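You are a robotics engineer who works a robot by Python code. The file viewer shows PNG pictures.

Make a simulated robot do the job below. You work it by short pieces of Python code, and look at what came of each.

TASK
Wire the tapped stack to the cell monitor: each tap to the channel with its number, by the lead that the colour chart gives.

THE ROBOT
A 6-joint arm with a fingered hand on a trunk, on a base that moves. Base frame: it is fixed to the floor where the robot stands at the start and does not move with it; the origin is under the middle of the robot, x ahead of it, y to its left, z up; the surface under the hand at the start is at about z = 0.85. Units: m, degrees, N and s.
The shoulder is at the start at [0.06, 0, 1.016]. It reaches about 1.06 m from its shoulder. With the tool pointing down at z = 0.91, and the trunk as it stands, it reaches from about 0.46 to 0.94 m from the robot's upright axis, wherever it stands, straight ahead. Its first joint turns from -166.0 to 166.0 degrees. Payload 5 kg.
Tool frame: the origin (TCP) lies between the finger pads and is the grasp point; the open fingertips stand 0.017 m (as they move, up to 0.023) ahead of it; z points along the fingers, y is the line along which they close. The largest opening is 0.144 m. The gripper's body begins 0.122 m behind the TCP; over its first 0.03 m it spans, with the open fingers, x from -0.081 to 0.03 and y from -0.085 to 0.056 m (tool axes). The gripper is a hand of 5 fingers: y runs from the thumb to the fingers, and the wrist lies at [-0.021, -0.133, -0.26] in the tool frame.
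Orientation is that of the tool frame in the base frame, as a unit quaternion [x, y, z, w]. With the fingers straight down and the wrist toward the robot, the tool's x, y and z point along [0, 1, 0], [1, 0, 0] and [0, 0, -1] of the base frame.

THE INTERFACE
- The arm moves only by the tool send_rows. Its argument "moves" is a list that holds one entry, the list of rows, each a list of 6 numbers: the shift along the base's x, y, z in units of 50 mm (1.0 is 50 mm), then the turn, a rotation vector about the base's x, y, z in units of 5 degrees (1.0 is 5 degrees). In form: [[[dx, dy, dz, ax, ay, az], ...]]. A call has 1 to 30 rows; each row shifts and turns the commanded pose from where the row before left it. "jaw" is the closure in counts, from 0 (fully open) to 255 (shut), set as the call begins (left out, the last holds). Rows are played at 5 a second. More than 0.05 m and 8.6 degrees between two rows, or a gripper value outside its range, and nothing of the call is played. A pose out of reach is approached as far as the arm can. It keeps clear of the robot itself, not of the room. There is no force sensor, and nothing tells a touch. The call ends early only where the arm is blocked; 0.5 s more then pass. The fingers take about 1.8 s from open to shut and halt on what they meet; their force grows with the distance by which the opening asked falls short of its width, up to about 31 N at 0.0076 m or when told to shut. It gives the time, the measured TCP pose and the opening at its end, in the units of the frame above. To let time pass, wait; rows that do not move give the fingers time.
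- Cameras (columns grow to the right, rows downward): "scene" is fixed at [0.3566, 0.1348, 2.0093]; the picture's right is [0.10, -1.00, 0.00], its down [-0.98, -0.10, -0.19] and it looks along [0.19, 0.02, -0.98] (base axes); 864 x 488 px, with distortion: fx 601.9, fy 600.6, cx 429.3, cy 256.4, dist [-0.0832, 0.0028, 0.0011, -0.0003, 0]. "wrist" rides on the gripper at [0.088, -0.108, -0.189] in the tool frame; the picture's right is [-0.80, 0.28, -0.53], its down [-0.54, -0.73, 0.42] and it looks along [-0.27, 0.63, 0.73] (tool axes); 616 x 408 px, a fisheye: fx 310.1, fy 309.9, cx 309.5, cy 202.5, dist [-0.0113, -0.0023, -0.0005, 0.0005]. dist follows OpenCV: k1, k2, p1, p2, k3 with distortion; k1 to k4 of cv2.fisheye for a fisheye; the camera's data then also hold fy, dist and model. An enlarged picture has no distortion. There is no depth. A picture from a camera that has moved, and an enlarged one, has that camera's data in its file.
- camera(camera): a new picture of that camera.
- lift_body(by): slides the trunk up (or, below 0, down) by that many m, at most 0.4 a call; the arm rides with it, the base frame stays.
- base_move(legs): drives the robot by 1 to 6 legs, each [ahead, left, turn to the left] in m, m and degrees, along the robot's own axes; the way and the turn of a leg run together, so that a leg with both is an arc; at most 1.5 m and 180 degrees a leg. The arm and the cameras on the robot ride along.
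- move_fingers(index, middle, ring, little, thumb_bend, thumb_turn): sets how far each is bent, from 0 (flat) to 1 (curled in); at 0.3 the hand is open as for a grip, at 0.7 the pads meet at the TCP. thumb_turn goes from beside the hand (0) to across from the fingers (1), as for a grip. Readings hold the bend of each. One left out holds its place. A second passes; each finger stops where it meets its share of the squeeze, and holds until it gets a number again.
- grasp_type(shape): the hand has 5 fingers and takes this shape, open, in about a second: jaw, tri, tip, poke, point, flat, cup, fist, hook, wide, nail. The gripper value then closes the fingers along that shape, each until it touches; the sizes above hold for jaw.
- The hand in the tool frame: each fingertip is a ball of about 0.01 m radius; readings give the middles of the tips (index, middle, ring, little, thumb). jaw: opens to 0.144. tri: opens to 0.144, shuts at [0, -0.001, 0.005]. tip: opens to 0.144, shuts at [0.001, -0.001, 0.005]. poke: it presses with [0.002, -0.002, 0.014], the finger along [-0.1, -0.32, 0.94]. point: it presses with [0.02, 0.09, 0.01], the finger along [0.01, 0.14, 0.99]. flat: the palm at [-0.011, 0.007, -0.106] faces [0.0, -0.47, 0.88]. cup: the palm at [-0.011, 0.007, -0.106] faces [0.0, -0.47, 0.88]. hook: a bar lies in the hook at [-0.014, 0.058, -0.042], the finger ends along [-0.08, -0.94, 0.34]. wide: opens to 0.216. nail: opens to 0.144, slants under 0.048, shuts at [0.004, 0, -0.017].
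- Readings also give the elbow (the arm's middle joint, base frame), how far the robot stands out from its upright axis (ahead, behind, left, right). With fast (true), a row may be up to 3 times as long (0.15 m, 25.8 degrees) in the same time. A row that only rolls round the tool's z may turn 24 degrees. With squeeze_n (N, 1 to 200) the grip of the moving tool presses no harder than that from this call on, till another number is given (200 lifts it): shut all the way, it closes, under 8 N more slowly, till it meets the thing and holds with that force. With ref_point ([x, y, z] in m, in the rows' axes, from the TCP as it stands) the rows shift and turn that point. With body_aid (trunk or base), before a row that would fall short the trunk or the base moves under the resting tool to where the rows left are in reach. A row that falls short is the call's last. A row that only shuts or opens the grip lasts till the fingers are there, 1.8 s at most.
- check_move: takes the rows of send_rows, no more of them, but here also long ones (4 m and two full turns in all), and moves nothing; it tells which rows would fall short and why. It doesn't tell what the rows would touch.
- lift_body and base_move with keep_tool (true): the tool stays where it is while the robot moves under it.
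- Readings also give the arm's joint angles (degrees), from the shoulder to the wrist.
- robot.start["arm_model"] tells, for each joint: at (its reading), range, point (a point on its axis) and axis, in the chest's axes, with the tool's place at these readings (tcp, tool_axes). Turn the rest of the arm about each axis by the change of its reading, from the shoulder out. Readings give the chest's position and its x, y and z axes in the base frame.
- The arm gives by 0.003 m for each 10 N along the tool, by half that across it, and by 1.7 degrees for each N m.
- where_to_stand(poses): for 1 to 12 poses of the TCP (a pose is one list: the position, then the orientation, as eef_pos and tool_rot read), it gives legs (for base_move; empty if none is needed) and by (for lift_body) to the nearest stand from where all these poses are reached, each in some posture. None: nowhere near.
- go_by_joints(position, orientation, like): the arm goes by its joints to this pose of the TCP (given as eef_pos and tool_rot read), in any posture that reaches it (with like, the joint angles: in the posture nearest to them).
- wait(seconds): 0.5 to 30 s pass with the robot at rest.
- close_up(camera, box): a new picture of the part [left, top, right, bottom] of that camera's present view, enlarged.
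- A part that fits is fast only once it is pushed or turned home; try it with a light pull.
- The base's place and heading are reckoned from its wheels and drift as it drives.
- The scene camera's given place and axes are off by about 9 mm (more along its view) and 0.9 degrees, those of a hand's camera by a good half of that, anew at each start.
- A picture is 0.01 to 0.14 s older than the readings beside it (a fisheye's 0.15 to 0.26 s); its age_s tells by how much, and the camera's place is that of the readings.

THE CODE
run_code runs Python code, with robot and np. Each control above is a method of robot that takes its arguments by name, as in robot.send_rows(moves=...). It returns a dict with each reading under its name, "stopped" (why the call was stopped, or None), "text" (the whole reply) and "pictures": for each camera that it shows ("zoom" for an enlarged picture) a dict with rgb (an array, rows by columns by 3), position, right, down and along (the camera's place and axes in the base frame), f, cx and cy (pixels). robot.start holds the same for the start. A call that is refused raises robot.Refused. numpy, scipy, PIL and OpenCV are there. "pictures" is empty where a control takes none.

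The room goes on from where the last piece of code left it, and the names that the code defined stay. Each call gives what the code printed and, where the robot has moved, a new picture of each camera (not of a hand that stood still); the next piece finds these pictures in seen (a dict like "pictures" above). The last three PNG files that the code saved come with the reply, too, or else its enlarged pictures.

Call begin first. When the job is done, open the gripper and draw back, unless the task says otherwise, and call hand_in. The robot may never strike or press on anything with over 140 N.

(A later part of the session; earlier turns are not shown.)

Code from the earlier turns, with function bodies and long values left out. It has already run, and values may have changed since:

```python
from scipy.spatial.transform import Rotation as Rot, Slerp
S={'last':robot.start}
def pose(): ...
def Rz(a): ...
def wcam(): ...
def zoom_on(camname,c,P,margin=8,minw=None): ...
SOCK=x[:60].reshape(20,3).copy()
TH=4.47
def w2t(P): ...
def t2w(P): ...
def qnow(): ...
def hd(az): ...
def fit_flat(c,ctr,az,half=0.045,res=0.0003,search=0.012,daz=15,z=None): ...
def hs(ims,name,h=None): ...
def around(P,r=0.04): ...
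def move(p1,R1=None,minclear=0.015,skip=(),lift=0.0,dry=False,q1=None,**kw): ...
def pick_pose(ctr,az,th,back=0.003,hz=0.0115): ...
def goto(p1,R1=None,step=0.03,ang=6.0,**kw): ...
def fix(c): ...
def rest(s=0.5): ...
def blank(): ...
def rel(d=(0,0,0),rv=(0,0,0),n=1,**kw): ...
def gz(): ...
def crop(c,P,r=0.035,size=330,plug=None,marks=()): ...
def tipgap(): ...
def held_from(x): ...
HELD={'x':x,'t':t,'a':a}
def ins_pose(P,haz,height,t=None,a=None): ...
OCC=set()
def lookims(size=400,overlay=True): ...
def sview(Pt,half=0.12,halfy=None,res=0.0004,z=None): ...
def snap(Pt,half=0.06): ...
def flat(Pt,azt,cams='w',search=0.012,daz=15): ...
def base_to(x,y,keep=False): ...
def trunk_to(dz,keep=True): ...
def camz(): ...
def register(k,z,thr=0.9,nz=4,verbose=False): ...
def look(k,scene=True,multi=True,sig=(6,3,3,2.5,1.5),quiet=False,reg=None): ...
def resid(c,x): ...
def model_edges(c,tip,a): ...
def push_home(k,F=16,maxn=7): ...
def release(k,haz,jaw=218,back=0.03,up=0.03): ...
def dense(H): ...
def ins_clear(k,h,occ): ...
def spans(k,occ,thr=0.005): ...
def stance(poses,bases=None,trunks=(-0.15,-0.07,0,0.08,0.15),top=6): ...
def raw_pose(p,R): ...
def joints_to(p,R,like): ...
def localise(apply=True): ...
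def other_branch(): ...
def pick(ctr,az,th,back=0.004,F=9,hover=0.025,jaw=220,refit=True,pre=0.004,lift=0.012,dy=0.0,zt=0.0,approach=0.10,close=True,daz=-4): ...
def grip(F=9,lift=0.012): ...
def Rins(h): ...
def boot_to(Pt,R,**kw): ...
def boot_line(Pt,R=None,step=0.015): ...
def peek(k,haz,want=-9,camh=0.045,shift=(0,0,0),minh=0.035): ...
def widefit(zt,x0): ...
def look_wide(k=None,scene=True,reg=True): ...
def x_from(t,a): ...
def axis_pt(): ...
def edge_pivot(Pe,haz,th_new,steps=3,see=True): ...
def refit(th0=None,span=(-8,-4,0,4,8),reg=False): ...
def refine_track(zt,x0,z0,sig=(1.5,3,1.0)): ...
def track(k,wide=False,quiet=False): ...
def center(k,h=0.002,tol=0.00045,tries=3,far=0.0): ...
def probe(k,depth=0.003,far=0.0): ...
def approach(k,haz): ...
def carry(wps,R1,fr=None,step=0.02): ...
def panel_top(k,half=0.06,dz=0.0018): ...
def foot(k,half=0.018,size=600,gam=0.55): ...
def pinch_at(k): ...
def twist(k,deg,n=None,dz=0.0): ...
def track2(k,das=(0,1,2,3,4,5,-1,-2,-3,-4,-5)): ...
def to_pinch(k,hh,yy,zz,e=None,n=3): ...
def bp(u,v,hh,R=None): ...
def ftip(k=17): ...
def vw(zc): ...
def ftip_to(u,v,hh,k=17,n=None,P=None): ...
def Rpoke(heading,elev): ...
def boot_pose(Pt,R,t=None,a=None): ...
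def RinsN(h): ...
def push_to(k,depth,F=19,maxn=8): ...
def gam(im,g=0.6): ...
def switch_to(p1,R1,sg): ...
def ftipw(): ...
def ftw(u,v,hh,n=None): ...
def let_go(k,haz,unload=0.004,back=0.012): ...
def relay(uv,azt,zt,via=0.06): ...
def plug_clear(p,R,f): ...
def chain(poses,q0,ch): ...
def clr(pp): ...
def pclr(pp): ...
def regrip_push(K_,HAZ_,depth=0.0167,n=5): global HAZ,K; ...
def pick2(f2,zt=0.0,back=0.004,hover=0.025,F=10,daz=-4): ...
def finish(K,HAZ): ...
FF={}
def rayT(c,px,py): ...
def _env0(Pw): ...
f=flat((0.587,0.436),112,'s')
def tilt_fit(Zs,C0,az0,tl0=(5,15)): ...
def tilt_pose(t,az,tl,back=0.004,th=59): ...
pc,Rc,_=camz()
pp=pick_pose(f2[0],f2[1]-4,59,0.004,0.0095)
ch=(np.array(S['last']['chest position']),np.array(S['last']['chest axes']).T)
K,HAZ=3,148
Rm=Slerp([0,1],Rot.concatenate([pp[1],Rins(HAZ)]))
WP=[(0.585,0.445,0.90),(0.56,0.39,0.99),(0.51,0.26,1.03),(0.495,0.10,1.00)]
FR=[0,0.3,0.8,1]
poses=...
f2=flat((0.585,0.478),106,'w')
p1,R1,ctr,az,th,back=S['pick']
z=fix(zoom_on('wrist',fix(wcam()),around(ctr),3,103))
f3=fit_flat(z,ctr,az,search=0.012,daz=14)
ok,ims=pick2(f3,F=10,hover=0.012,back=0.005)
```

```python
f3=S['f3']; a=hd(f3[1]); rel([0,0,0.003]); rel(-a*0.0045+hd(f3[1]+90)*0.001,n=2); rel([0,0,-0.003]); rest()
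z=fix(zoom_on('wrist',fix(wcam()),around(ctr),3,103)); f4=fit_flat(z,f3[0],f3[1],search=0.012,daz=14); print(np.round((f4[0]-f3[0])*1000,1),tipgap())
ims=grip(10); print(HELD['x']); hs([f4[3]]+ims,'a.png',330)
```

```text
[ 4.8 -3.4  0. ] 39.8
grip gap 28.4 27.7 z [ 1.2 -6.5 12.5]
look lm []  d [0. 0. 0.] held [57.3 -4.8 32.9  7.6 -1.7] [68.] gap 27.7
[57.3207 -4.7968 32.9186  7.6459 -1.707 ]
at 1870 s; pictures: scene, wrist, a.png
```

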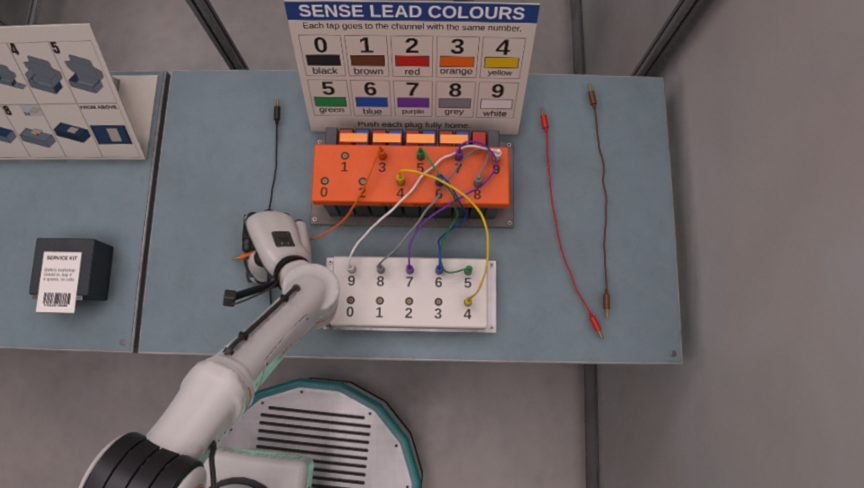

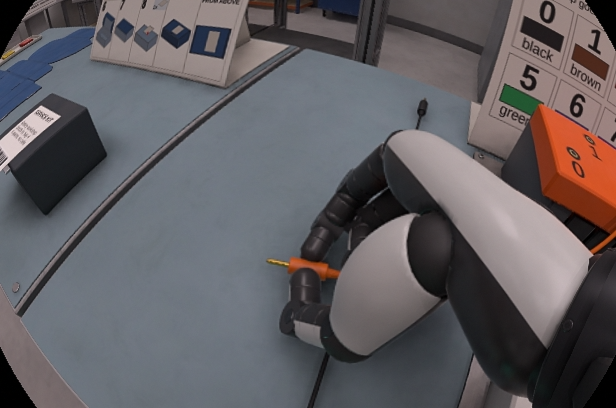

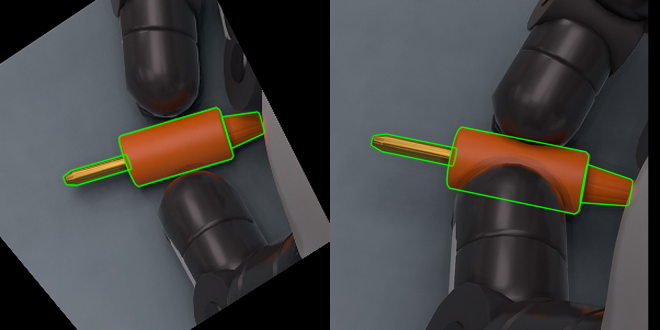

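```python
Rm=Slerp([0,1],Rot.concatenate([pose()[1],Rins(HAZ)]))
WP=[(0.59,0.44,0.91),(0.57,0.39,1.0),(0.56,0.25,1.05),(0.495,0.10,1.01)]; FR=[0,0.25,0.7,1]
poses=[boot_pose(P,Rm(f_),HELD['t'],HELD['a']) for P,f_ in zip(WP,FR)]+[ins_pose(SOCK[K],HAZ,-0.017)]
chain(poses,qnow(),ch)
carry(WP,Rins(HAZ),fr=FR,step=0.025); rest()
im=refit(); print(tipgap(),qnow()); hs([im,sview((0.62,0.22),half=0.25,halfy=0.25,res=0.0008)],'a.png',500)
```

```text
{'n': 2, 'clear': (0.0348, 'stack', 16), 'margin': 20.1, 'q6': 49.3, 'end': [16, 14, 127, -93, -50, 115]}
   {'n': 5, 'clear': (0.0352, 'stack', 16), 'margin': 16.2, 'q6': 46.8, 'end': [19, -4, 131, -106, -47, 108]}
   {'n': 9, 'clear': (0.0828, 'stack', 12), 'margin': 11.8, 'q6': 44.5, 'end': [34, -11, 135, -91, -47, 49]}
   {'n': 8, 'clear': (0.0794, 'plug7', 2), 'margin': 10.0, 'q6': 49.4, 'end': [61, 7, 134, -71, -73, -1]}
   {'n': 4, 'clear': (0.0239, 'mon', 2), 'margin': 13.3, 'q6': 72.6, 'end': [61, 19, 133, -65, -73, -14]}
refit [([59.6, -5.6, 32.4, 7.1, -1.9], 55), ([59.6, -5.6, 32.4, 7.1, -1.9], 55), ([59.5, -5.6, 32.4, 7.0, -1.9], 55), ([59.4, -5.9, 32.4, 7.0, -2.0], 53)]
26.3 [ 60.8   7.    0.  133.2 -71.3 -72.6  -1.2]
at 1877 s; pictures: scene, wrist, a.png
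```

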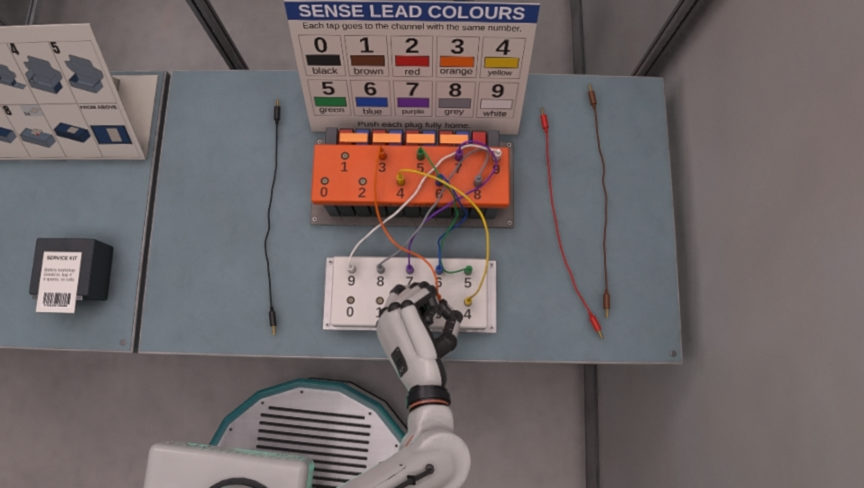

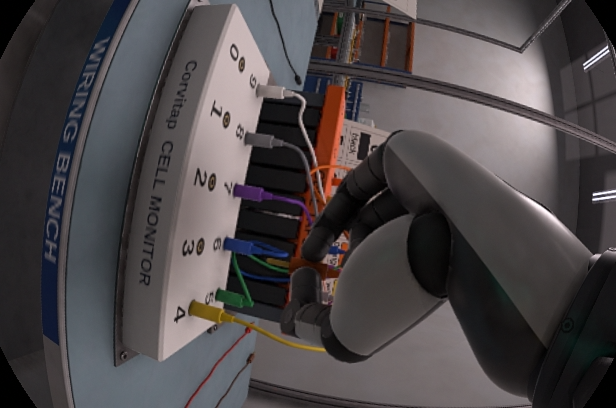

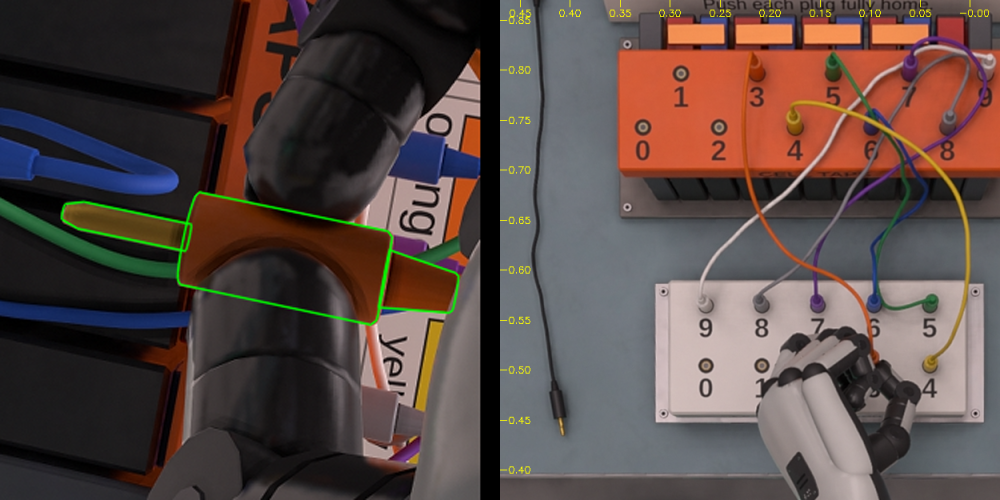

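```python
ims=peek(K,HAZ,want=-9-0.8*max(0,60-HELD['x'][0]),camh=0.04); hs(ims,'a.png',360); print(HELD['x'])
```

```text
peek ang -16 up 0.022 [-9.2  0.9]
look lm [12] [0.17 0.05 0.03] d [-0.   0.2 -0. ] held [57.9 -3.8 32.9  6.5 -2.5] [46. 48.] gap 28.3
[([57.9, -3.8, 32.9, 6.5, -2.5], 141), ([57.8, -3.7, 32.9, 6.5, -2.5], 140), ([57.8, -3.7, 32.9, 6.5, -2.5], 140), ([60.7, -5.4, 32.6, 6.0, -2.8], 139)]
[57.8798 -3.7592 32.8566  6.4999 -2.4888]
at 1879 s; pictures: scene, wrist, a.png
```

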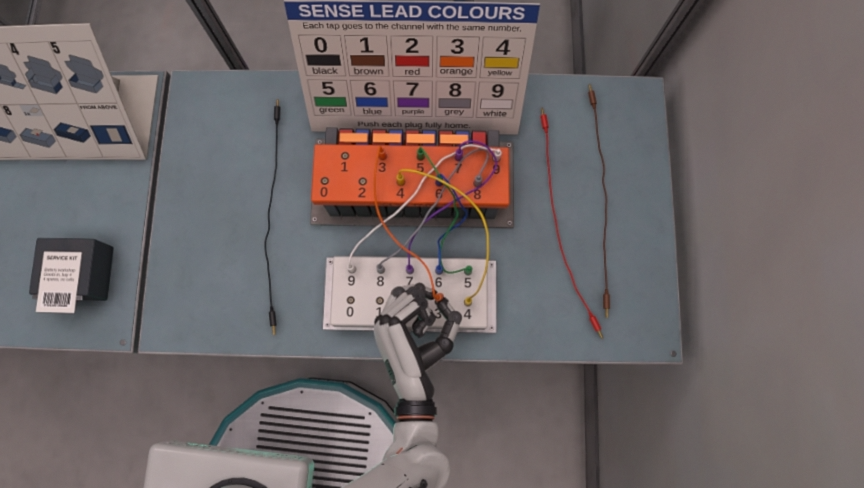

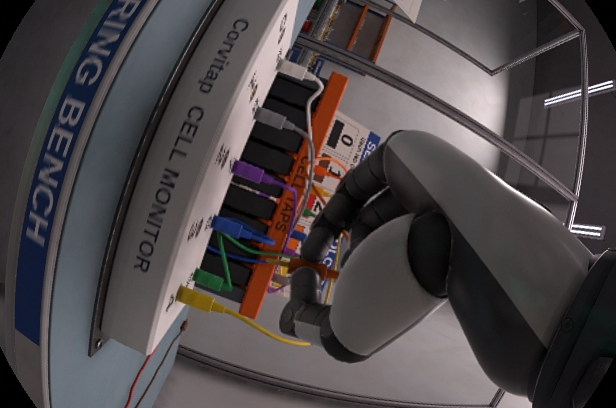

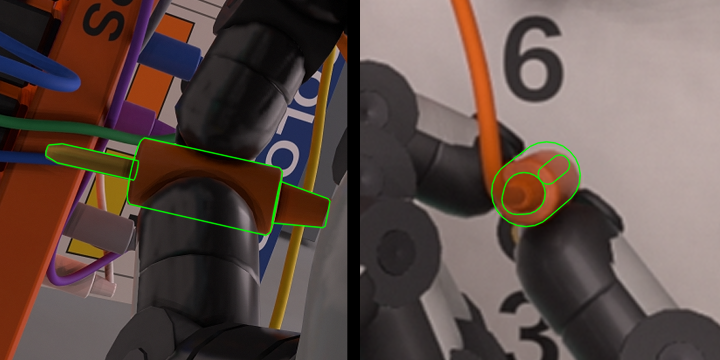

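```python
L=S['look']; print(L.keys())
ims=[]
for x in ([57.9,-3.8,32.9,6.5,-2.5],[60.7,-5.4,32.6,6.0,-2.8]):
    t_,a_=held_from(np.array(x)); ims.append(crop(L['zt'],t_-0.027*a_,plug=(t_,a_),size=450))
ims.append(crop(L['zt'],t_-0.027*a_,size=450))
hs([gam(i) for i in ims],'a.png',450)
```

```text
dict_keys(['zc', 'zs', 'zt', 'tip', 'a', 'e', 'v', 'l', 'p', 'R', 'k', 'sc', 'alts'])
at 1879 s; pictures: a.png
```

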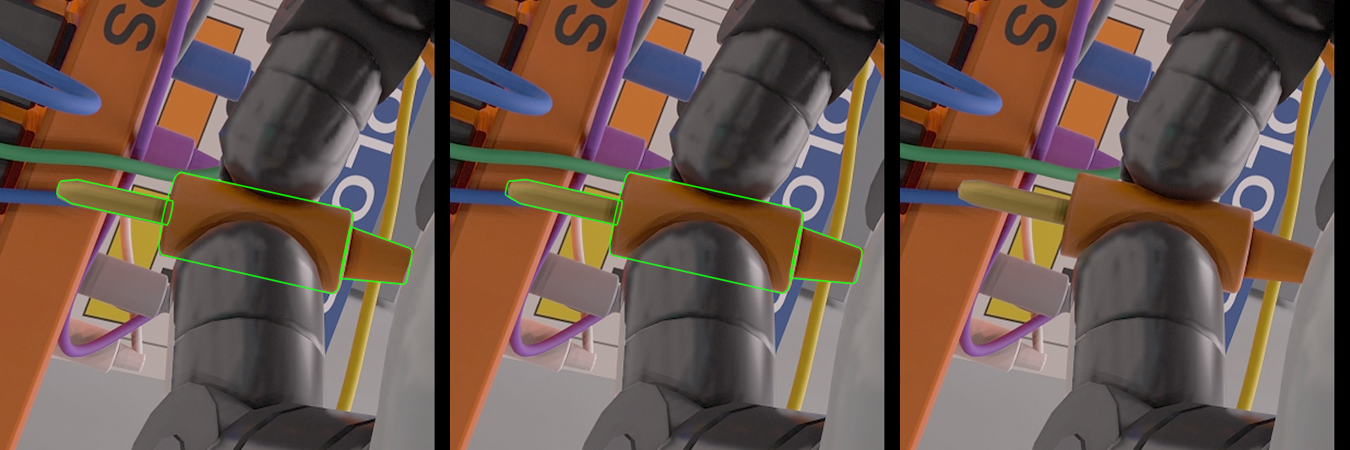

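```python
ims=peek(K,HAZ,want=-19,camh=0.03); hs(ims+lookims(360,False)[1:],'a.png',400); print(HELD['x'])
```

```text
peek ang -26 up 0.036 [-18.3  -0.6]
look lm [11] [0.12 0.04 0.03] d [-0.1  0.  -0. ] held [61.5 -5.9 32.5  6.  -2.8] [57. 47.] gap 28.3
[([61.5, -5.9, 32.5, 6.0, -2.8], 150), ([61.5, -5.9, 32.5, 6.0, -2.8], 150), ([61.5, -5.9, 32.5, 6.0, -2.8], 150), ([61.5, -5.9, 32.5, 6.0, -2.8], 150)]
[61.4503 -5.9268 32.5068  6.0312 -2.8186]
at 1880 s; pictures: scene, wrist, a.png
```

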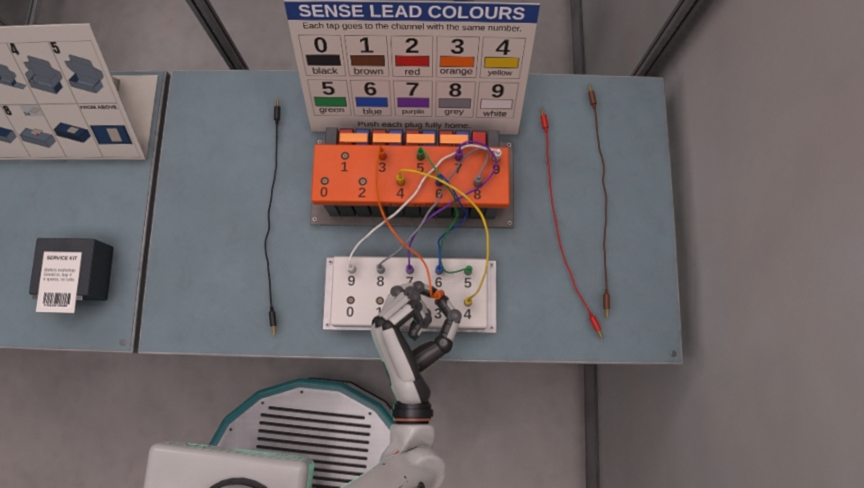

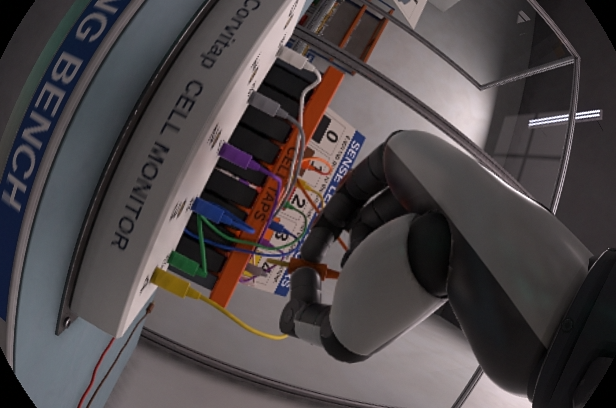

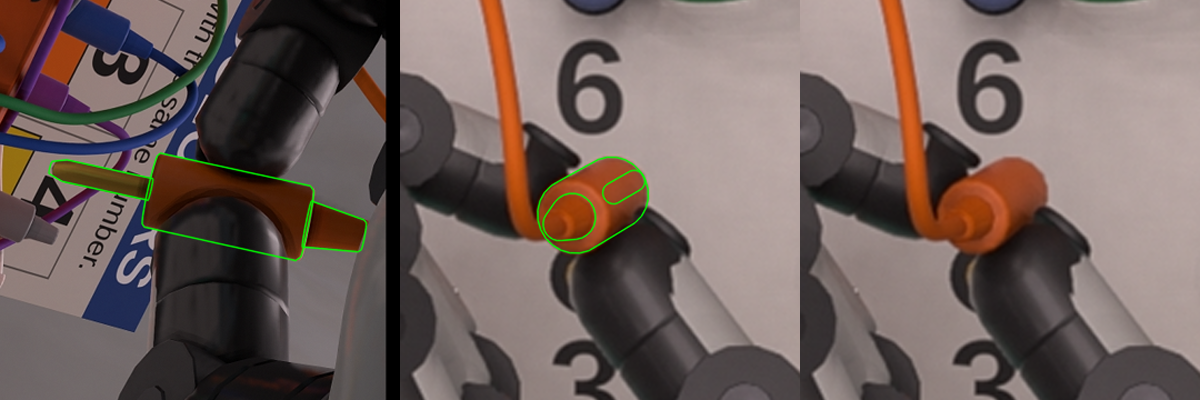

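```python
approach(K,HAZ); print(center(K)); hs(lookims(360)[:1]+[foot(K,half=0.04)],'a.png',360)
```

```text
track lm [11] 0.13 held [62.6 -5.4 32.3  6.  -2.7] [53.] gap 27.2 | far,left,z [-1.2 -0.4 10.9] tilt [-0.5  0.9]
track lm [11] 0.1 held [62.1 -5.6 32.4  6.  -2.6] [52.] gap 27.2 | far,left,z [0.  0.5 2.8] tilt [-0.1 -0. ]
track lm [11] 0.17 held [62.1 -5.6 32.4  6.  -2.6] [53.] gap 27.2 | far,left,z [0.5 0.1 2.1] tilt [-0.1  0. ]
track lm [10] 0.11 held [62.1 -5.6 32.5  6.  -2.6] [49.] gap 27.2 | far,left,z [-0.6  0.2  2.8] tilt [-0.1 -0. ]
track lm [11] 0.14 held [62.1 -5.6 32.5  6.  -2.6] [52.] gap 27.2 | far,left,z [ 0.1 -0.3  1.6] tilt [-0.1 -0. ]
False
at 1887 s; pictures: scene, wrist, a.png
```

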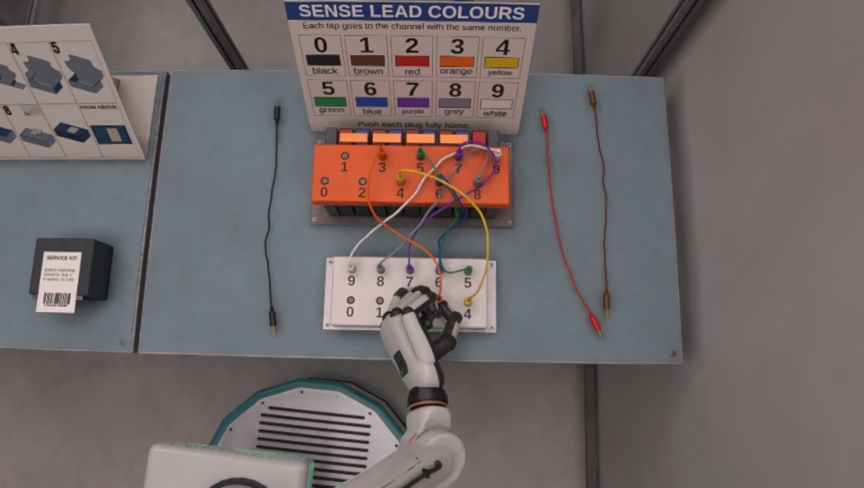

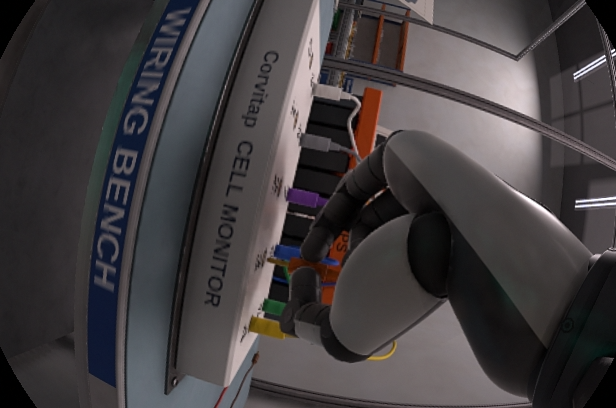

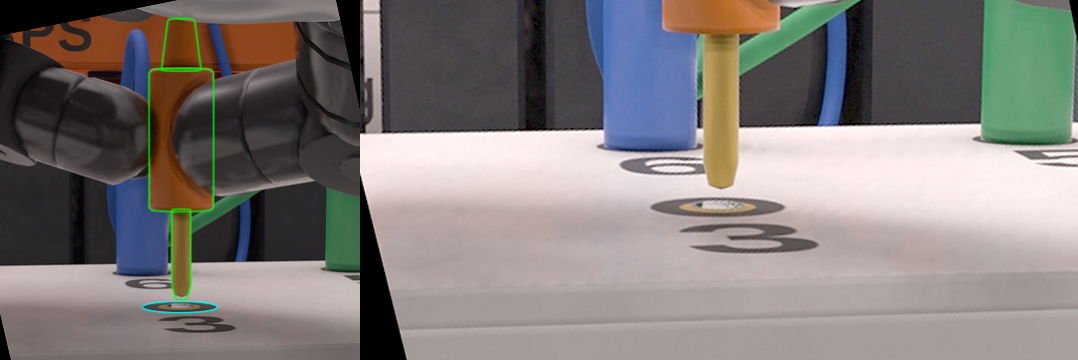

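```python
ok,ims=finish(K,HAZ); print(ok); hs(ims,'a.png',330)
```

```text
track lm [11] 0.16 held [62.  -5.7 32.4  6.  -2.6] [51.] gap 27.2 | far,left,z [-0.6  0.4 -2.5] tilt [-0.  -0.1]
probe True
track lm [10] 0.08 held [62.8 -5.3 32.1  6.  -3.1] [47.] gap 25.3 | far,left,z [-1.5  0.  -6.3] tilt [-0.5  0.6]
track lm [6] 0.09 held [64.2 -4.7 31.9  6.  -3. ] [42.] gap 27.3 | far,left,z [ -2.6   0.2 -10.9] tilt [-1.4  1.9]
track lm [4] 0.19 held [63.6 -5.  31.8  6.  -2.9] [40.] gap 26.4 | far,left,z [ -1.6   0.1 -12.6] tilt [-1.   1.3]
track lm [] 1.2 held [63.4 -5.1 31.   6.  -2.6] [36.] gap 26.0 | far,left,z [ -1.1  -0.5 -13.8] tilt [-0.9  1.2]
track lm [] 1.2 held [63.6 -5.  30.1  6.  -2.4] [28.] gap 25.1 | far,left,z [ -1.2   0.  -16.4] tilt [-1.   1.3]
track lm [] 1.2 held [63.2 -5.1 30.1  6.  -2.5] [26.] gap 25.1 | far,left,z [ -1.3   0.8 -18. ] tilt [-0.8  0.9]
track lm [] 1.2 held [62.3 -5.5 28.4  6.  -2.1] [26.] gap 28.2 | far,left,z [ -1.1   1.  -18.8] tilt [-0.2  0.1]
True
at 1897 s; pictures: scene, wrist, a.png
```

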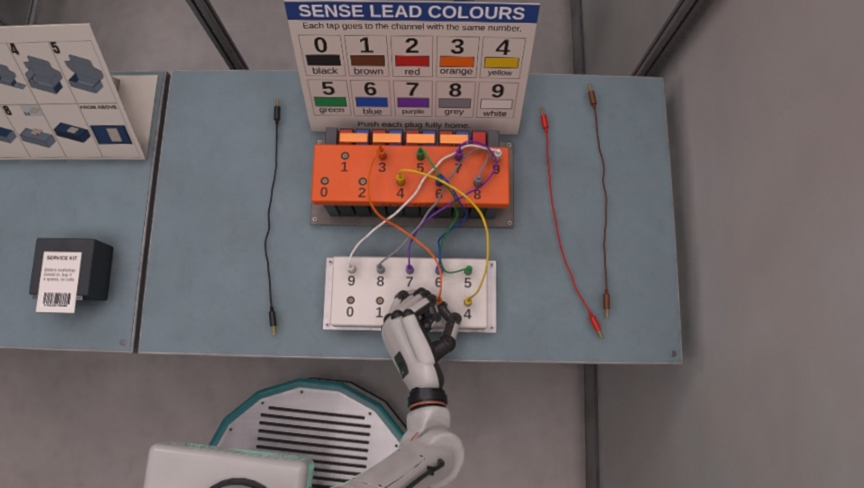

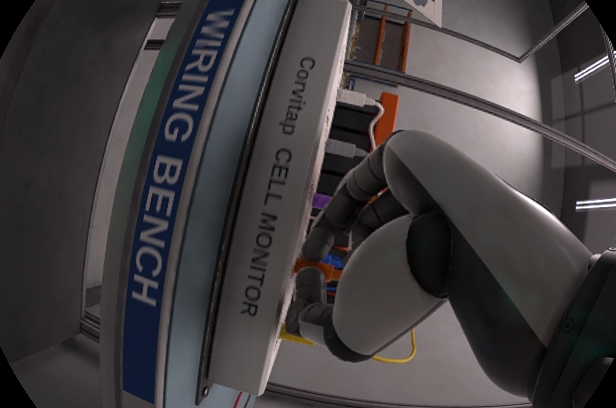

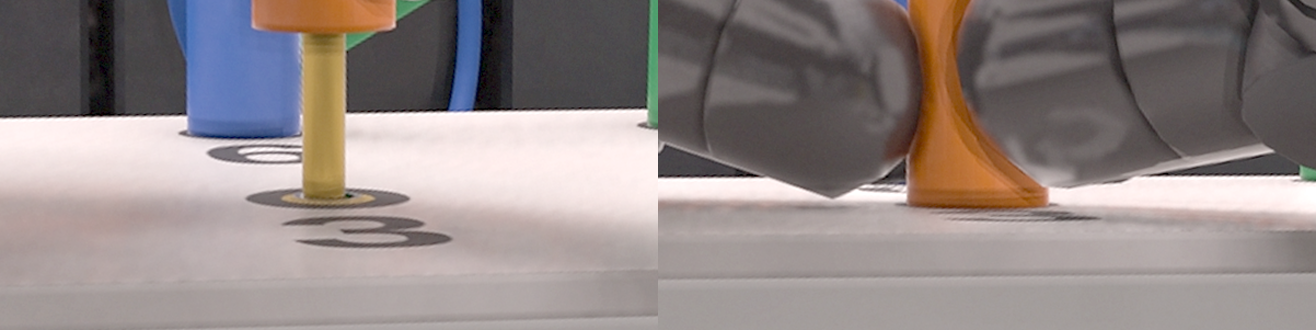

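```python
ims=let_go(K,HAZ,unload=0.005,back=0.014); hs(ims,'a.png',300); print(OCC)
```

```text
seat view 3 [11, 11] [-0.8 -0.2  0.5]
{3, 4, 5, 6, 7, 8, 9, 13, 14, 15, 16, 17, 18, 19}
at 1902 s; pictures: scene, wrist, a.png
```

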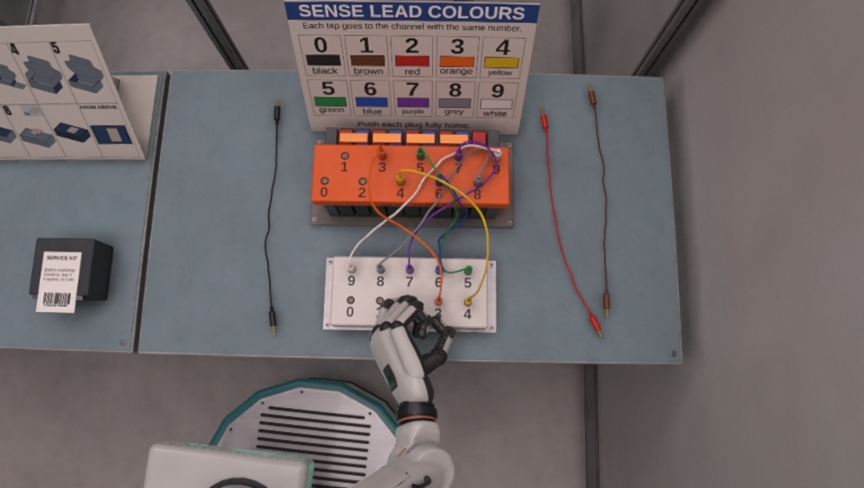

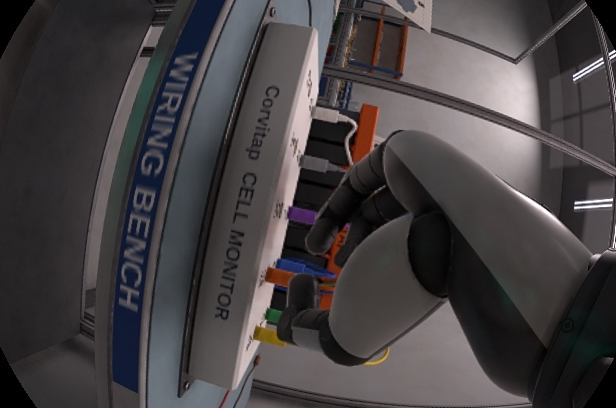

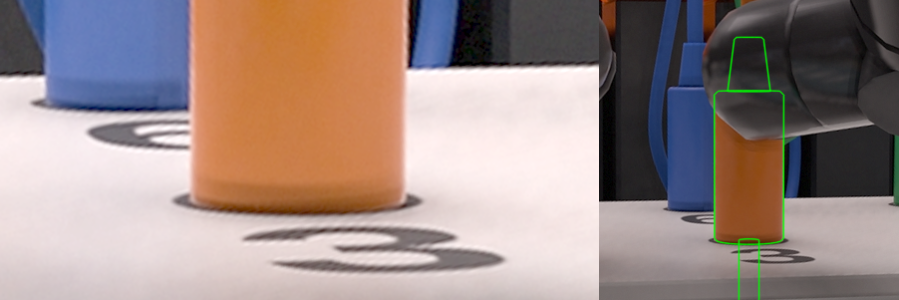

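```python
rel([-0.01,0,0.08],n=3); rest()
move(t2w([0.55,0.30,1.15]),Rins(130)); rest()
ims=[]
for n,(P,az) in dict(rn=((0.465,-0.203),203),rf=((0.876,-0.115),6),bn=((0.510,-0.228),180),bf=((0.935,-0.215),8)).items():
    f=flat(P,az,'s'); FF[n]=f; pp=pick_pose(f[0],f[1]-4,59,0.004,0.0095); print(n,clr(pp),pclr(pp))
f=FF['rn']
for th,bk in ((59,0.004),(59,-0.004),(75,-0.004),(90,0),(90,-0.005)):
    pp=pick_pose(f[0],f[1]-4,th,bk,0.0095); print(th,bk,plug_clear(*pp,FF['bn']),clr(pp))
pp=pick_pose(f[0],f[1]+180,90,0,0.0095); print('rev',plug_clear(*pp,FF['bn']),clr(pp))
for k in (2,12): print(k,spans(k,OCC))
hs([sview((0.50,-0.2),half=0.08,res=0.0003),sview((0.69,-0.15),half=0.22,halfy=0.32,res=0.0012)],'a.png',533)
```

```text
Traceback (most recent call last):
  File "code285", line 2, in <module>
    move(t2w([0.55,0.30,1.15]),Rins(130)); rest()
    ~~~~^^^^^^^^^^^^^^^^^^^^^^^^^^^^^^^^^
  File "code18", line 46, in move
    if best is None: raise RuntimeError(f'no path {cands}')
                     ^^^^^^^^^^^^^^^^^^^^^^^^^^^^^^^^^^^^^^
RuntimeError: no path [None]
at 1904 s; pictures: scene, wrist
```

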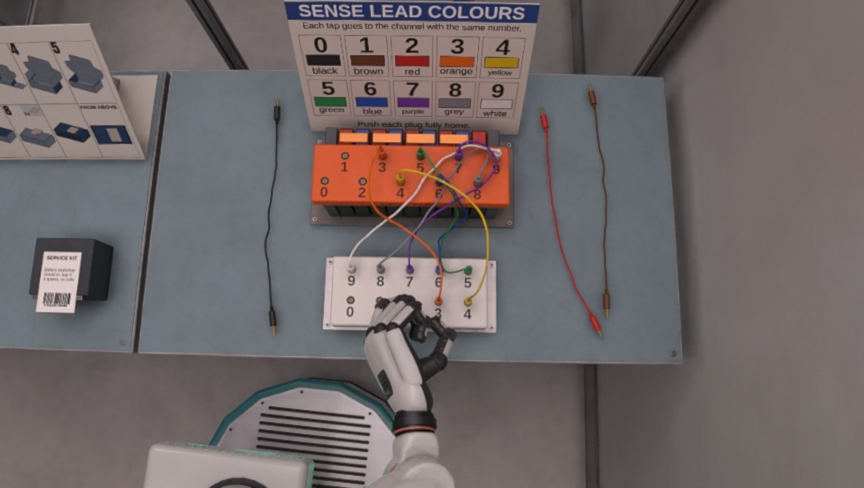

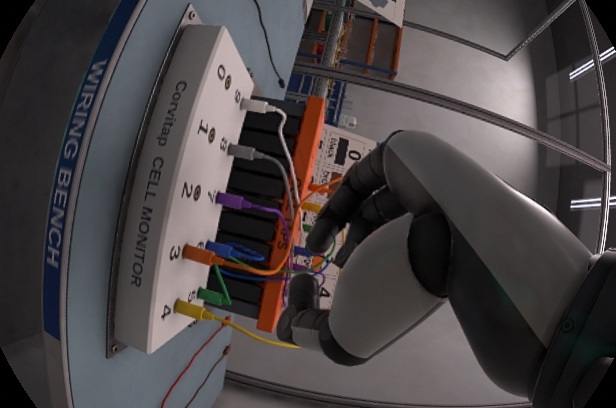

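```python
ims=[]
for n,(P,az) in dict(rn=((0.465,-0.203),203),rf=((0.876,-0.115),6),bn=((0.510,-0.228),180),bf=((0.935,-0.215),8)).items():
    f=flat(P,az,'s'); FF[n]=f; pp=pick_pose(f[0],f[1]-4,59,0.004,0.0095); print(n,clr(pp),pclr(pp))
f=FF['rn']
for th,bk in ((59,0.004),(59,-0.004),(75,-0.004),(90,0),(90,-0.005)):
    pp=pick_pose(f[0],f[1]-4,th,bk,0.0095); print(th,bk,plug_clear(*pp,FF['bn']),clr(pp))
pp=pick_pose(f[0],f[1]+180,90,0,0.0095); print('rev',plug_clear(*pp,FF['bn']),clr(pp))
for k in (2,12): print(k,spans(k,OCC))
hs([sview((0.50,-0.2),half=0.08,res=0.0003),sview((0.69,-0.15),half=0.22,halfy=0.32,res=0.0012)],'a.png',533)
```

```text
flat s [ 0.4672 -0.2033] az_t 205.5 score 9.8
rn {'wall': 0.0758} (0.1542, 'plug5')
flat s [ 0.8777 -0.1148] az_t 8.0 score 9.8
rf {'stack': -0.0206, 'sign': -0.0114} (-0.0275, 'plug19')
flat s [ 0.5101 -0.2268] az_t 178.5 score 7.9
bn {'wall': -0.0236} (0.1957, 'plug5')
flat s [ 0.9336 -0.2161] az_t 8.5 score 8.1
bf {'stack': 0.054, 'sign': 0.0216} (0.0216, 'sign')
59 0.004 (-0.0061, 32, 0.027) {'wall': 0.0758}
59 -0.004 (-0.0042, 32, 0.031) {'wall': 0.0729}
75 -0.004 (-0.0035, 5, 0.031) {'wall': 0.0512}
90 0 (-0.0053, 5, 0.031) {'wall': 0.0321}
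90 -0.005 (-0.0027, 5, 0.031) {'wall': 0.0303}
rev (-0.0069, 26, 0.031) {}
2 [(120, 175, 26)]
12 [(70, 185, 46)]
at 1904 s; pictures: a.png
```

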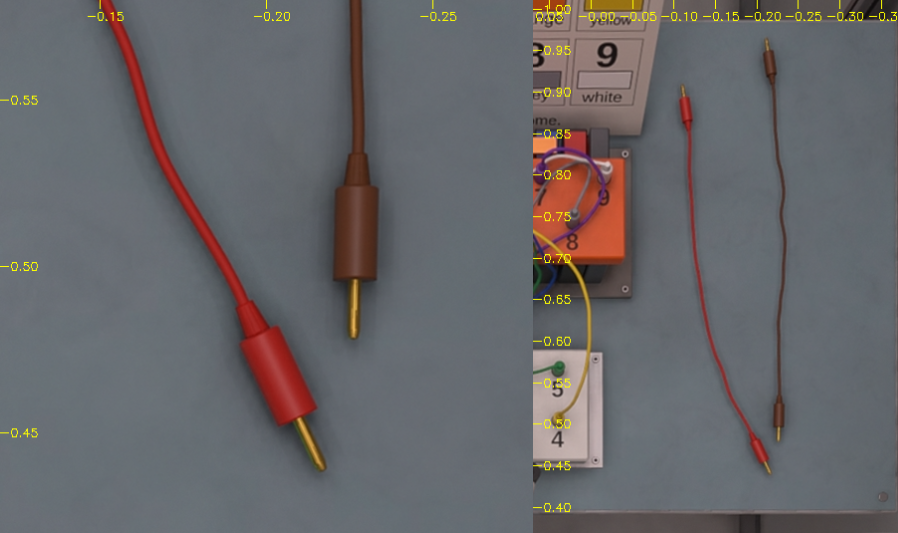

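```python
f=FF['rn']
for daz in (-12,-18,-24):
    for th,bk in ((59,0.0),(59,-0.003),(68,0),(68,-0.003)):
        pp=pick_pose(f[0],f[1]+daz,th,bk,0.0095); print(daz,th,bk,plug_clear(*pp,FF['bn']),plug_clear(*pp,f),clr(pp))
pp=pick_pose(f[0],f[1]-16,59,-0.002,0.0095)
o=stance([pp],bases=[(0,0),(-0.1,0),(0,0.2),(-0.1,0.2),(0,0.45)],top=40,trunks=(-0.1,0,0.1))
```

```text
-12 59 0.0 (-0.0044, 5, 0.031) (0.0033, 0, -0.004) {'wall': 0.0516}
-12 59 -0.003 (-0.0024, 32, 0.031) (0.003, 5, 0.008) {'wall': 0.0509}
-12 68 0 (-0.0043, 5, 0.031) (0.0033, 0, -0.004) {'wall': 0.0441}
-12 68 -0.003 (-0.0021, 5, 0.031) (0.003, 5, 0.004) {'wall': 0.0434}
-18 59 0.0 (-0.0028, 5, 0.031) (0.0029, 0, -0.004) {'wall': 0.034}
-18 59 -0.003 (-0.0002, 5, 0.031) (0.0022, 5, 0.008) {'wall': 0.0336}
-18 68 0 (-0.0028, 5, 0.031) (0.0029, 0, -0.004) {'wall': 0.0297}
-18 68 -0.003 (-0.0002, 5, 0.031) (0.0022, 5, 0.008) {'wall': 0.0294}
-24 59 0.0 (-0.001, 5, 0.031) (0.0021, 0, -0.008) {'wall': 0.0176}
-24 59 -0.003 (0.0018, 5, 0.031) (0.0013, 5, 0.008) {'wall': 0.0175}
-24 68 0 (-0.001, 5, 0.031) (0.002, 0, -0.008) {'wall': 0.0167}
-24 68 -0.003 (0.0018, 5, 0.031) (0.0014, 5, 0.008) {'wall': 0.0166}
(40, (0, 0), 0, [[24, 45, 76, -119, -130, 108]])
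(40, (0, 0), 0.1, [[24, 54, 76, -128, -117, 98]])
(70, (0, 0), 0.1, [[24, 54, 76, -26, 117, -160]])
at 1904 s; pictures: none, as the robot has not moved
```

```python
f=FF['bf']; pp=pick_pose(f[0],f[1]-4,59,0.004,0.0095)
o=stance([pp],bases=[(0,0),(0,-0.05),(0,0.05)],top=12,trunks=(-0.15,-0.07,0,0.08))
pl=pick_pose(t2w([0.85,0.60,0]),10+TH-4,59,0.004,0.0095); print(clr(pl))
o=stance([pl],bases=[(0,0.45),(0,0.55)],top=12,trunks=(-0.15,-0.07,0,0.08))
print(qnow(),pose()[0])
```

```text
(40, (0, 0), -0.07, [[3, 55, 49, 151, -55, -54]])
(40, (0, 0), 0, [[3, 58, 53, 145, -50, -49]])
(40, (0, 0), 0.08, [[3, 65, 53, 137, -45, -43]])
(40, (0, -0.05), -0.07, [[-1, 55, 50, 151, -58, -50]])
(40, (0, -0.05), 0, [[-1, 58, 53, 144, -53, -44]])
(40, (0, -0.05), 0.08, [[-1, 65, 53, 138, -48, -38]])
(40, (0, 0.05), -0.07, [[7, 56, 48, 153, -53, -60]])
(40, (0, 0.05), 0, [[7, 59, 51, 146, -47, -54]])
(40, (0, 0.05), 0.08, [[7, 66, 51, 138, -42, -48]])
(70, (0, 0), -0.15, [[3, 53, 41, -56, 65, 85]])
(70, (0, 0), -0.07, [[3, 55, 49, -58, 55, 96]])
(70, (0, 0), 0, [[3, 59, 53, -61, 50, 105]])
{'sign2': 0.0256, 'kit': 0.0623}
(0, (0, 0.45), -0.15, [[-29, 37, 68, 154, -81, -21]])
(0, (0, 0.45), -0.07, [[-29, 41, 73, 148, -74, -16]])
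(0, (0, 0.45), 0, [[-29, 46, 76, 143, -69, -11]])
(0, (0, 0.45), 0.08, [[-29, 53, 76, 138, -64, -6]])
(30, (0, 0.45), -0.15, [[-29, 37, 68, -72, 81, 112]])
(30, (0, 0.45), -0.07, [[-29, 41, 73, -73, 74, 123]])
(30, (0, 0.45), 0, [[-29, 46, 76, -74, 69, 131]])
(30, (0, 0.45), 0.08, [[-29, 53, 76, -77, 64, 140]])
(40, (0, 0.55), -0.15, [[-21, 30, 80, 149, -70, -27]])
(40, (0, 0.55), -0.07, [[-21, 34, 85, 142, -63, -20]])
(40, (0, 0.55), 0, [[-21, 39, 87, 135, -59, -14]])
(40, (0, 0.55), 0.08, [[-21, 47, 87, 128, -55, -6]])
[ 64.9   2.1   0.  138.8 -68.1 -78.4  -4.1] [0.4694 0.1473 1.0034]
at 1904 s; pictures: none, as the robot has not moved
```

```python
move(t2w([0.58,0.12,1.22]),pose()[1]); rest()
switch_to(np.array([0.62,0.45,1.28]),pp[1],1); rest()
base_to(0,0); trunk_to(0.0,keep=True); print(qnow(),pose()[0])
R=Rz(70)*pp[1]; p=np.array([0.62,0.42,1.15]); print(move(p,R,dry=True)); blank()
```

```text
[ 50.3 -10.3   0.  116.7 -83.2 -67.1  32.5] [array([-15.7091,  -6.5901,   0.    ,  93.2747, -67.8652,  86.5289,  87.7775])]
sweep (0.2305, 'plug14', 1)
joints [-15.6, -6.8, 0.0, 93.4, -67.6, 86.3, 87.8]
base [-0.003  0.004  1.073]
[-15.5  -4.8   0.   83.2 -69.4  94.1  79.1] [ 0.6183 -0.0016  1.2803]
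{'n': 18, 'clear': (0.1795, 'plug14', 14), 'margin': 53.1, 'q6': 46.0, 'end': [-37, 8, 87, -27, 46, 53]}
at 1918 s; pictures: scene, wrist, z.png
```

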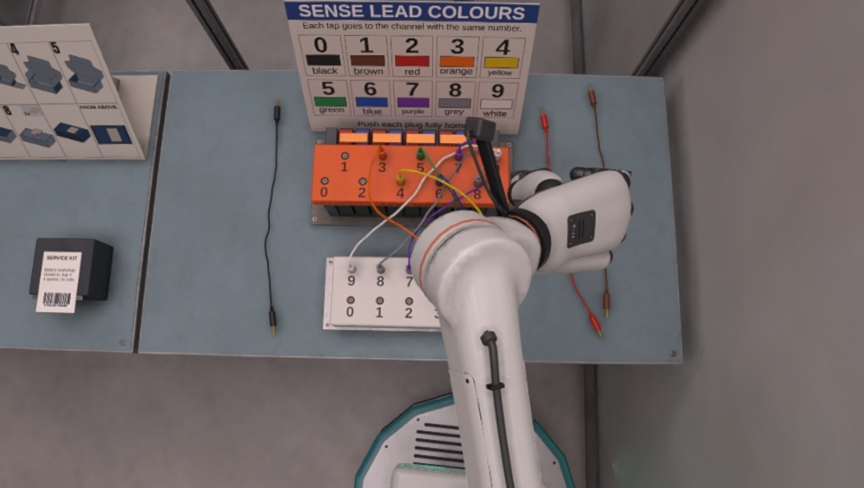

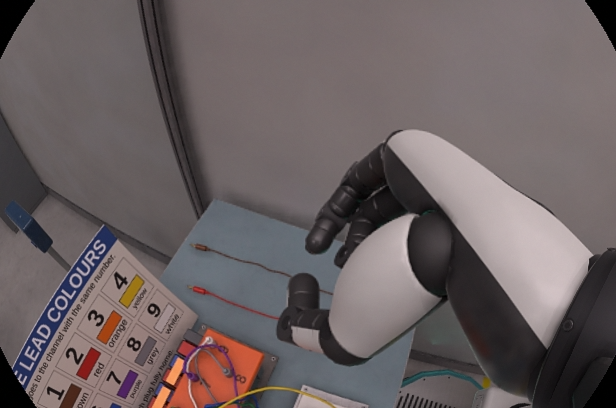

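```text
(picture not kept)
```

```python
ch=(np.array(S['last']['chest position']),np.array(S['last']['chest axes']).T)
HELD['x']=np.array([58,-4,35.5,7,0.]); HELD['t'],HELD['a']=held_from(HELD['x'])
RH=Rins(20); Rm=Slerp([0,1],Rot.concatenate([pp[1],RH]))
WP=[(0.89,-0.22,0.92),(0.81,-0.225,1.08),(0.68,-0.23,1.19),(0.54,-0.23,1.25),(0.52,-0.22,1.45),(0.46,-0.05,1.47)]; FR=[0,0.3,0.7,1,1,1]
poses=[(pp[0]+[-0.06,-0.01,0.15],pp[1]),(pp[0]+[0,0,0.03],pp[1]),pp]+[boot_pose(P,Rm(f_),HELD['t'],HELD['a']) for P,f_ in zip(WP,FR)]
chain(poses,qnow(),ch)
move(*poses[0]); move(*poses[1],minclear=0.005); rest()
f2=flat(w2t(FF['bf'][0])[:2],FF['bf'][1]-TH,'w'); hs([f2[3]],'a.png',300)
```

```text
{'n': 17, 'clear': (0.0832, 'sign', 7), 'margin': 61.4, 'q6': 54.9, 'end': [4, 39, 64, -57, 55, 94]}
   {'n': 6, 'clear': (0.033, 'sign', 24), 'margin': 47.9, 'q6': 52.3, 'end': [2, 58, 50, -59, 52, 100]}
   {'n': 2, 'clear': (0.007, 'table', 12), 'margin': 48.5, 'q6': 50.1, 'end': [2, 59, 51, -61, 50, 104]}
   {'n': 3, 'clear': (0.0288, 'table', 12), 'margin': 51.0, 'q6': 50.7, 'end': [3, 51, 56, -59, 52, 100]}
   None
flat w [ 0.934  -0.2161] az_t 8.5 score 7.2
at 1925 s; pictures: scene, wrist, a.png
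```

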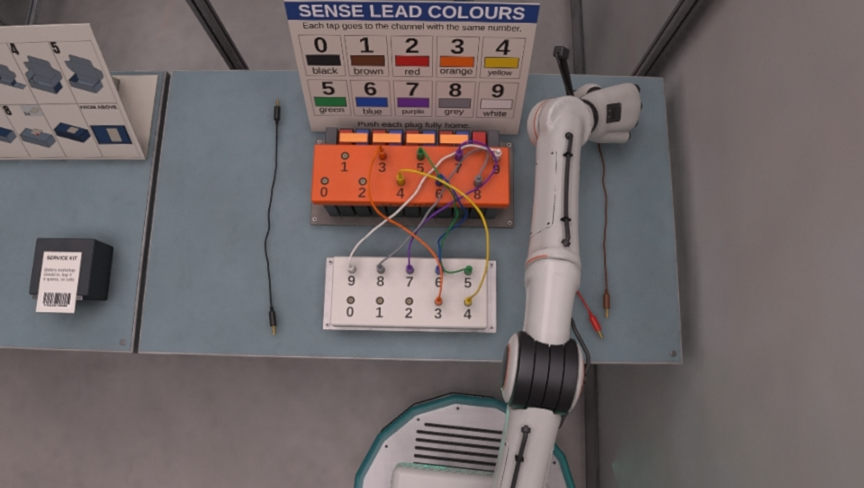

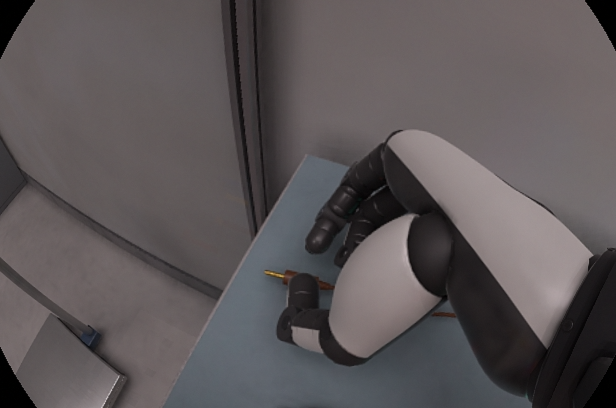

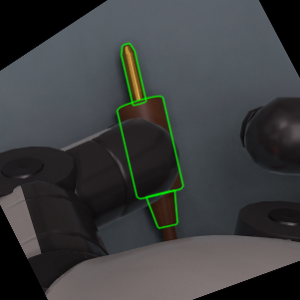

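```python
q0=qnow()
for name,RH,FR in (('const',pp[1],[0,0,0,0,0,0]),('ins20',Rins(20),[0,0,0.3,0.8,1,1]),('ins60',Rins(60),[0,0.1,0.5,1,1,1])):
    Rm=Slerp([0,1],Rot.concatenate([pp[1],RH])); print(name)
    chain([boot_pose(P,Rm(f_),HELD['t'],HELD['a']) for P,f_ in zip(WP,FR)],q0,ch)
```

```text
const
   {'n': 2, 'clear': (0.0509, 'sign', 24), 'margin': 52.0, 'q6': 51.7, 'end': [3, 51, 56, -59, 52, 100]}
   {'n': 8, 'clear': (0.0778, 'sign', 7), 'margin': 56.4, 'q6': 52.7, 'end': [4, 31, 67, -55, 59, 88]}
   {'n': 7, 'clear': (0.1021, 'wall', 2), 'margin': 63.9, 'q6': 59.6, 'end': [7, 8, 83, -52, 64, 78]}
   {'n': 7, 'clear': (0.1021, 'wall', 2), 'margin': 50.2, 'q6': 64.3, 'end': [12, -13, 97, -48, 69, 68]}
   {'n': 9, 'clear': (0.1032, 'wall', 2), 'margin': 49.8, 'q6': 72.0, 'end': [11, 0, 52, -58, 105, 39]}
   {'n': 8, 'clear': (0.1333, 'wall', 2), 'margin': 33.3, 'q6': 107.3, 'end': [-21, -7, 56, -91, 131, 43]}
ins20
   {'n': 2, 'clear': (0.0509, 'sign', 24), 'margin': 52.0, 'q6': 51.7, 'end': [3, 51, 56, -59, 52, 100]}
   {'n': 8, 'clear': (0.0778, 'sign', 7), 'margin': 56.4, 'q6': 52.7, 'end': [4, 31, 67, -55, 59, 88]}
   {'n': 7, 'clear': (0.1063, 'wall', 2), 'margin': 52.7, 'q6': 65.2, 'end': [3, 26, 55, -69, 101, 44]}
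   {'n': 9, 'clear': (0.107, 'wall', 2), 'margin': 15.1, 'q6': 107.8, 'end': [0, 28, 51, -118, 149, -19]}
   None
ins60
   {'n': 2, 'clear': (0.0509, 'sign', 24), 'margin': 52.0, 'q6': 51.7, 'end': [3, 51, 56, -59, 52, 100]}
   {'n': 8, 'clear': (0.0774, 'sign', 7), 'margin': 55.5, 'q6': 53.8, 'end': [3, 34, 61, -58, 67, 76]}
   {'n': 8, 'clear': (0.1129, 'wall', 2), 'margin': 59.1, 'q6': 70.6, 'end': [-1, 23, 64, -76, 91, 31]}
   {'n': 10, 'clear': (0.1322, 'wall', 2), 'margin': 56.8, 'q6': 92.6, 'end': [-7, 5, 90, -98, 99, -4]}
   {'n': 9, 'clear': (0.1545, 'wall', 12), 'margin': 46.7, 'q6': 100.7, 'end': [-8, 11, 53, -107, 117, -42]}
   {'n': 8, 'clear': (0.1846, 'wall', 12), 'margin': 8.2, 'q6': 120.9, 'end': [-31, 11, 50, -144, 156, -66]}
at 1925 s; pictures: none, as the robot has not moved
```

```python
RH=Rins(75); WP=[(0.89,-0.22,0.92),(0.81,-0.225,1.08),(0.68,-0.23,1.19),(0.55,-0.235,1.25),(0.54,-0.235,1.38),(0.45,-0.20,1.42)]; FR=[0,0.1,0.5,1,1,1]
Rm=Slerp([0,1],Rot.concatenate([pp[1],RH]))
q=chain([boot_pose(P,Rm(f_),HELD['t'],HELD['a']) for P,f_ in zip(WP,FR)],q0,ch)
ok,ims=pick2(f2,F=10); print(ok,HELD['x']); hs(ims,'a.png',330)
```

```text
{'n': 2, 'clear': (0.0509, 'sign', 24), 'margin': 52.0, 'q6': 51.7, 'end': [3, 51, 56, -59, 52, 100]}
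   {'n': 8, 'clear': (0.0773, 'sign', 7), 'margin': 55.8, 'q6': 53.5, 'end': [3, 33, 63, -58, 65, 77]}
   {'n': 9, 'clear': (0.1144, 'wall', 2), 'margin': 62.1, 'q6': 66.6, 'end': [0, 17, 74, -73, 79, 35]}
   {'n': 11, 'clear': (0.1343, 'wall', 12), 'margin': 47.2, 'q6': 78.6, 'end': [-5, -4, 100, -90, 79, -2]}
   {'n': 6, 'clear': (0.1571, 'wall', 12), 'margin': 50.0, 'q6': 80.1, 'end': [-5, -2, 80, -88, 89, -24]}
   {'n': 5, 'clear': (0.1641, 'wall', 12), 'margin': 62.2, 'q6': 90.4, 'end': [-12, -14, 85, -94, 99, -31]}
down [-1.3  0.5  1. ]
moved along,across mm [ 0.1 -0.8] daz -0.5 score 8.9
grip gap 26.7 28.0 z [-2.2 -0.9 10.8]
look lm []  d [0. 0. 0.] held [57.2 -4.7 38.5  7.4 -1.5] [62.] gap 28.0
True [57.2069 -4.6588 38.4716  7.4002 -1.5278]
at 1932 s; pictures: scene, wrist, a.png
```

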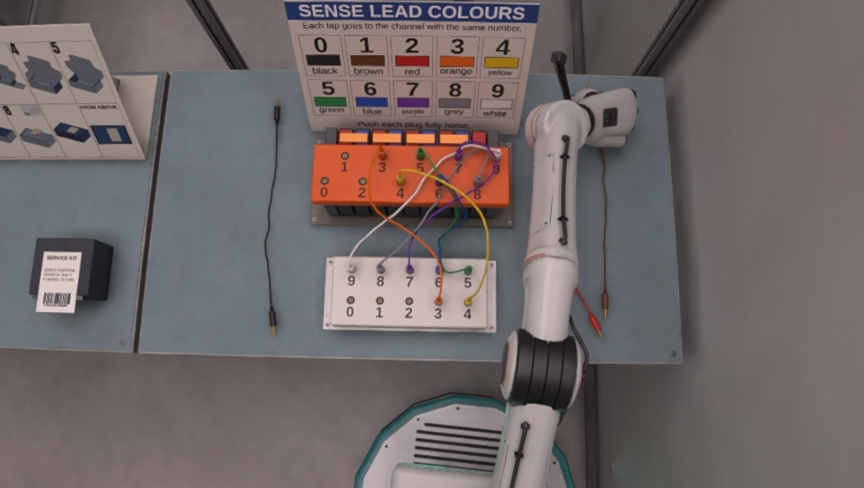

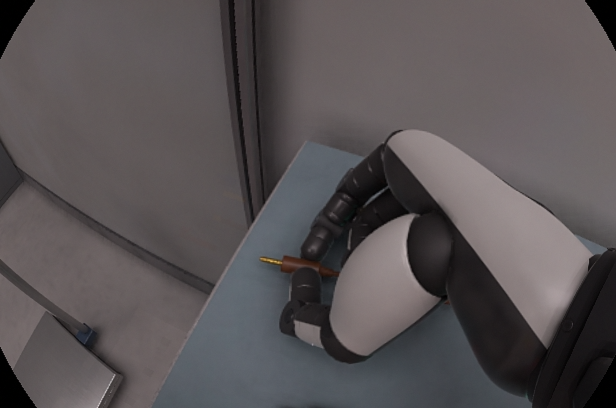

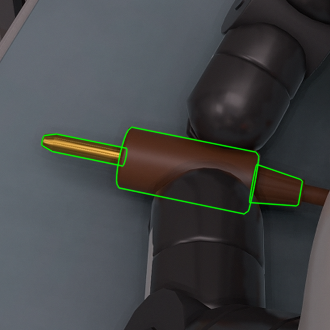

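```python
carry(WP,Rins(75),fr=FR,step=0.025); rest()
im=refit(); print(tipgap(),qnow()); hs([im],'a.png',330)
```

```text
refit [([67.2, 3.0, 38.5, 7.3, -3.0], 57), ([67.2, 3.0, 38.5, 7.3, -3.0], 57), ([67.2, 3.0, 38.5, 7.3, -3.0], 57), ([67.2, 3.0, 38.5, 7.3, -3.0], 57)]
27.8 [-11.1 -14.1   0.   84.4 -92.9  99.1 -30.8]
at 1946 s; pictures: scene, wrist, a.png
```

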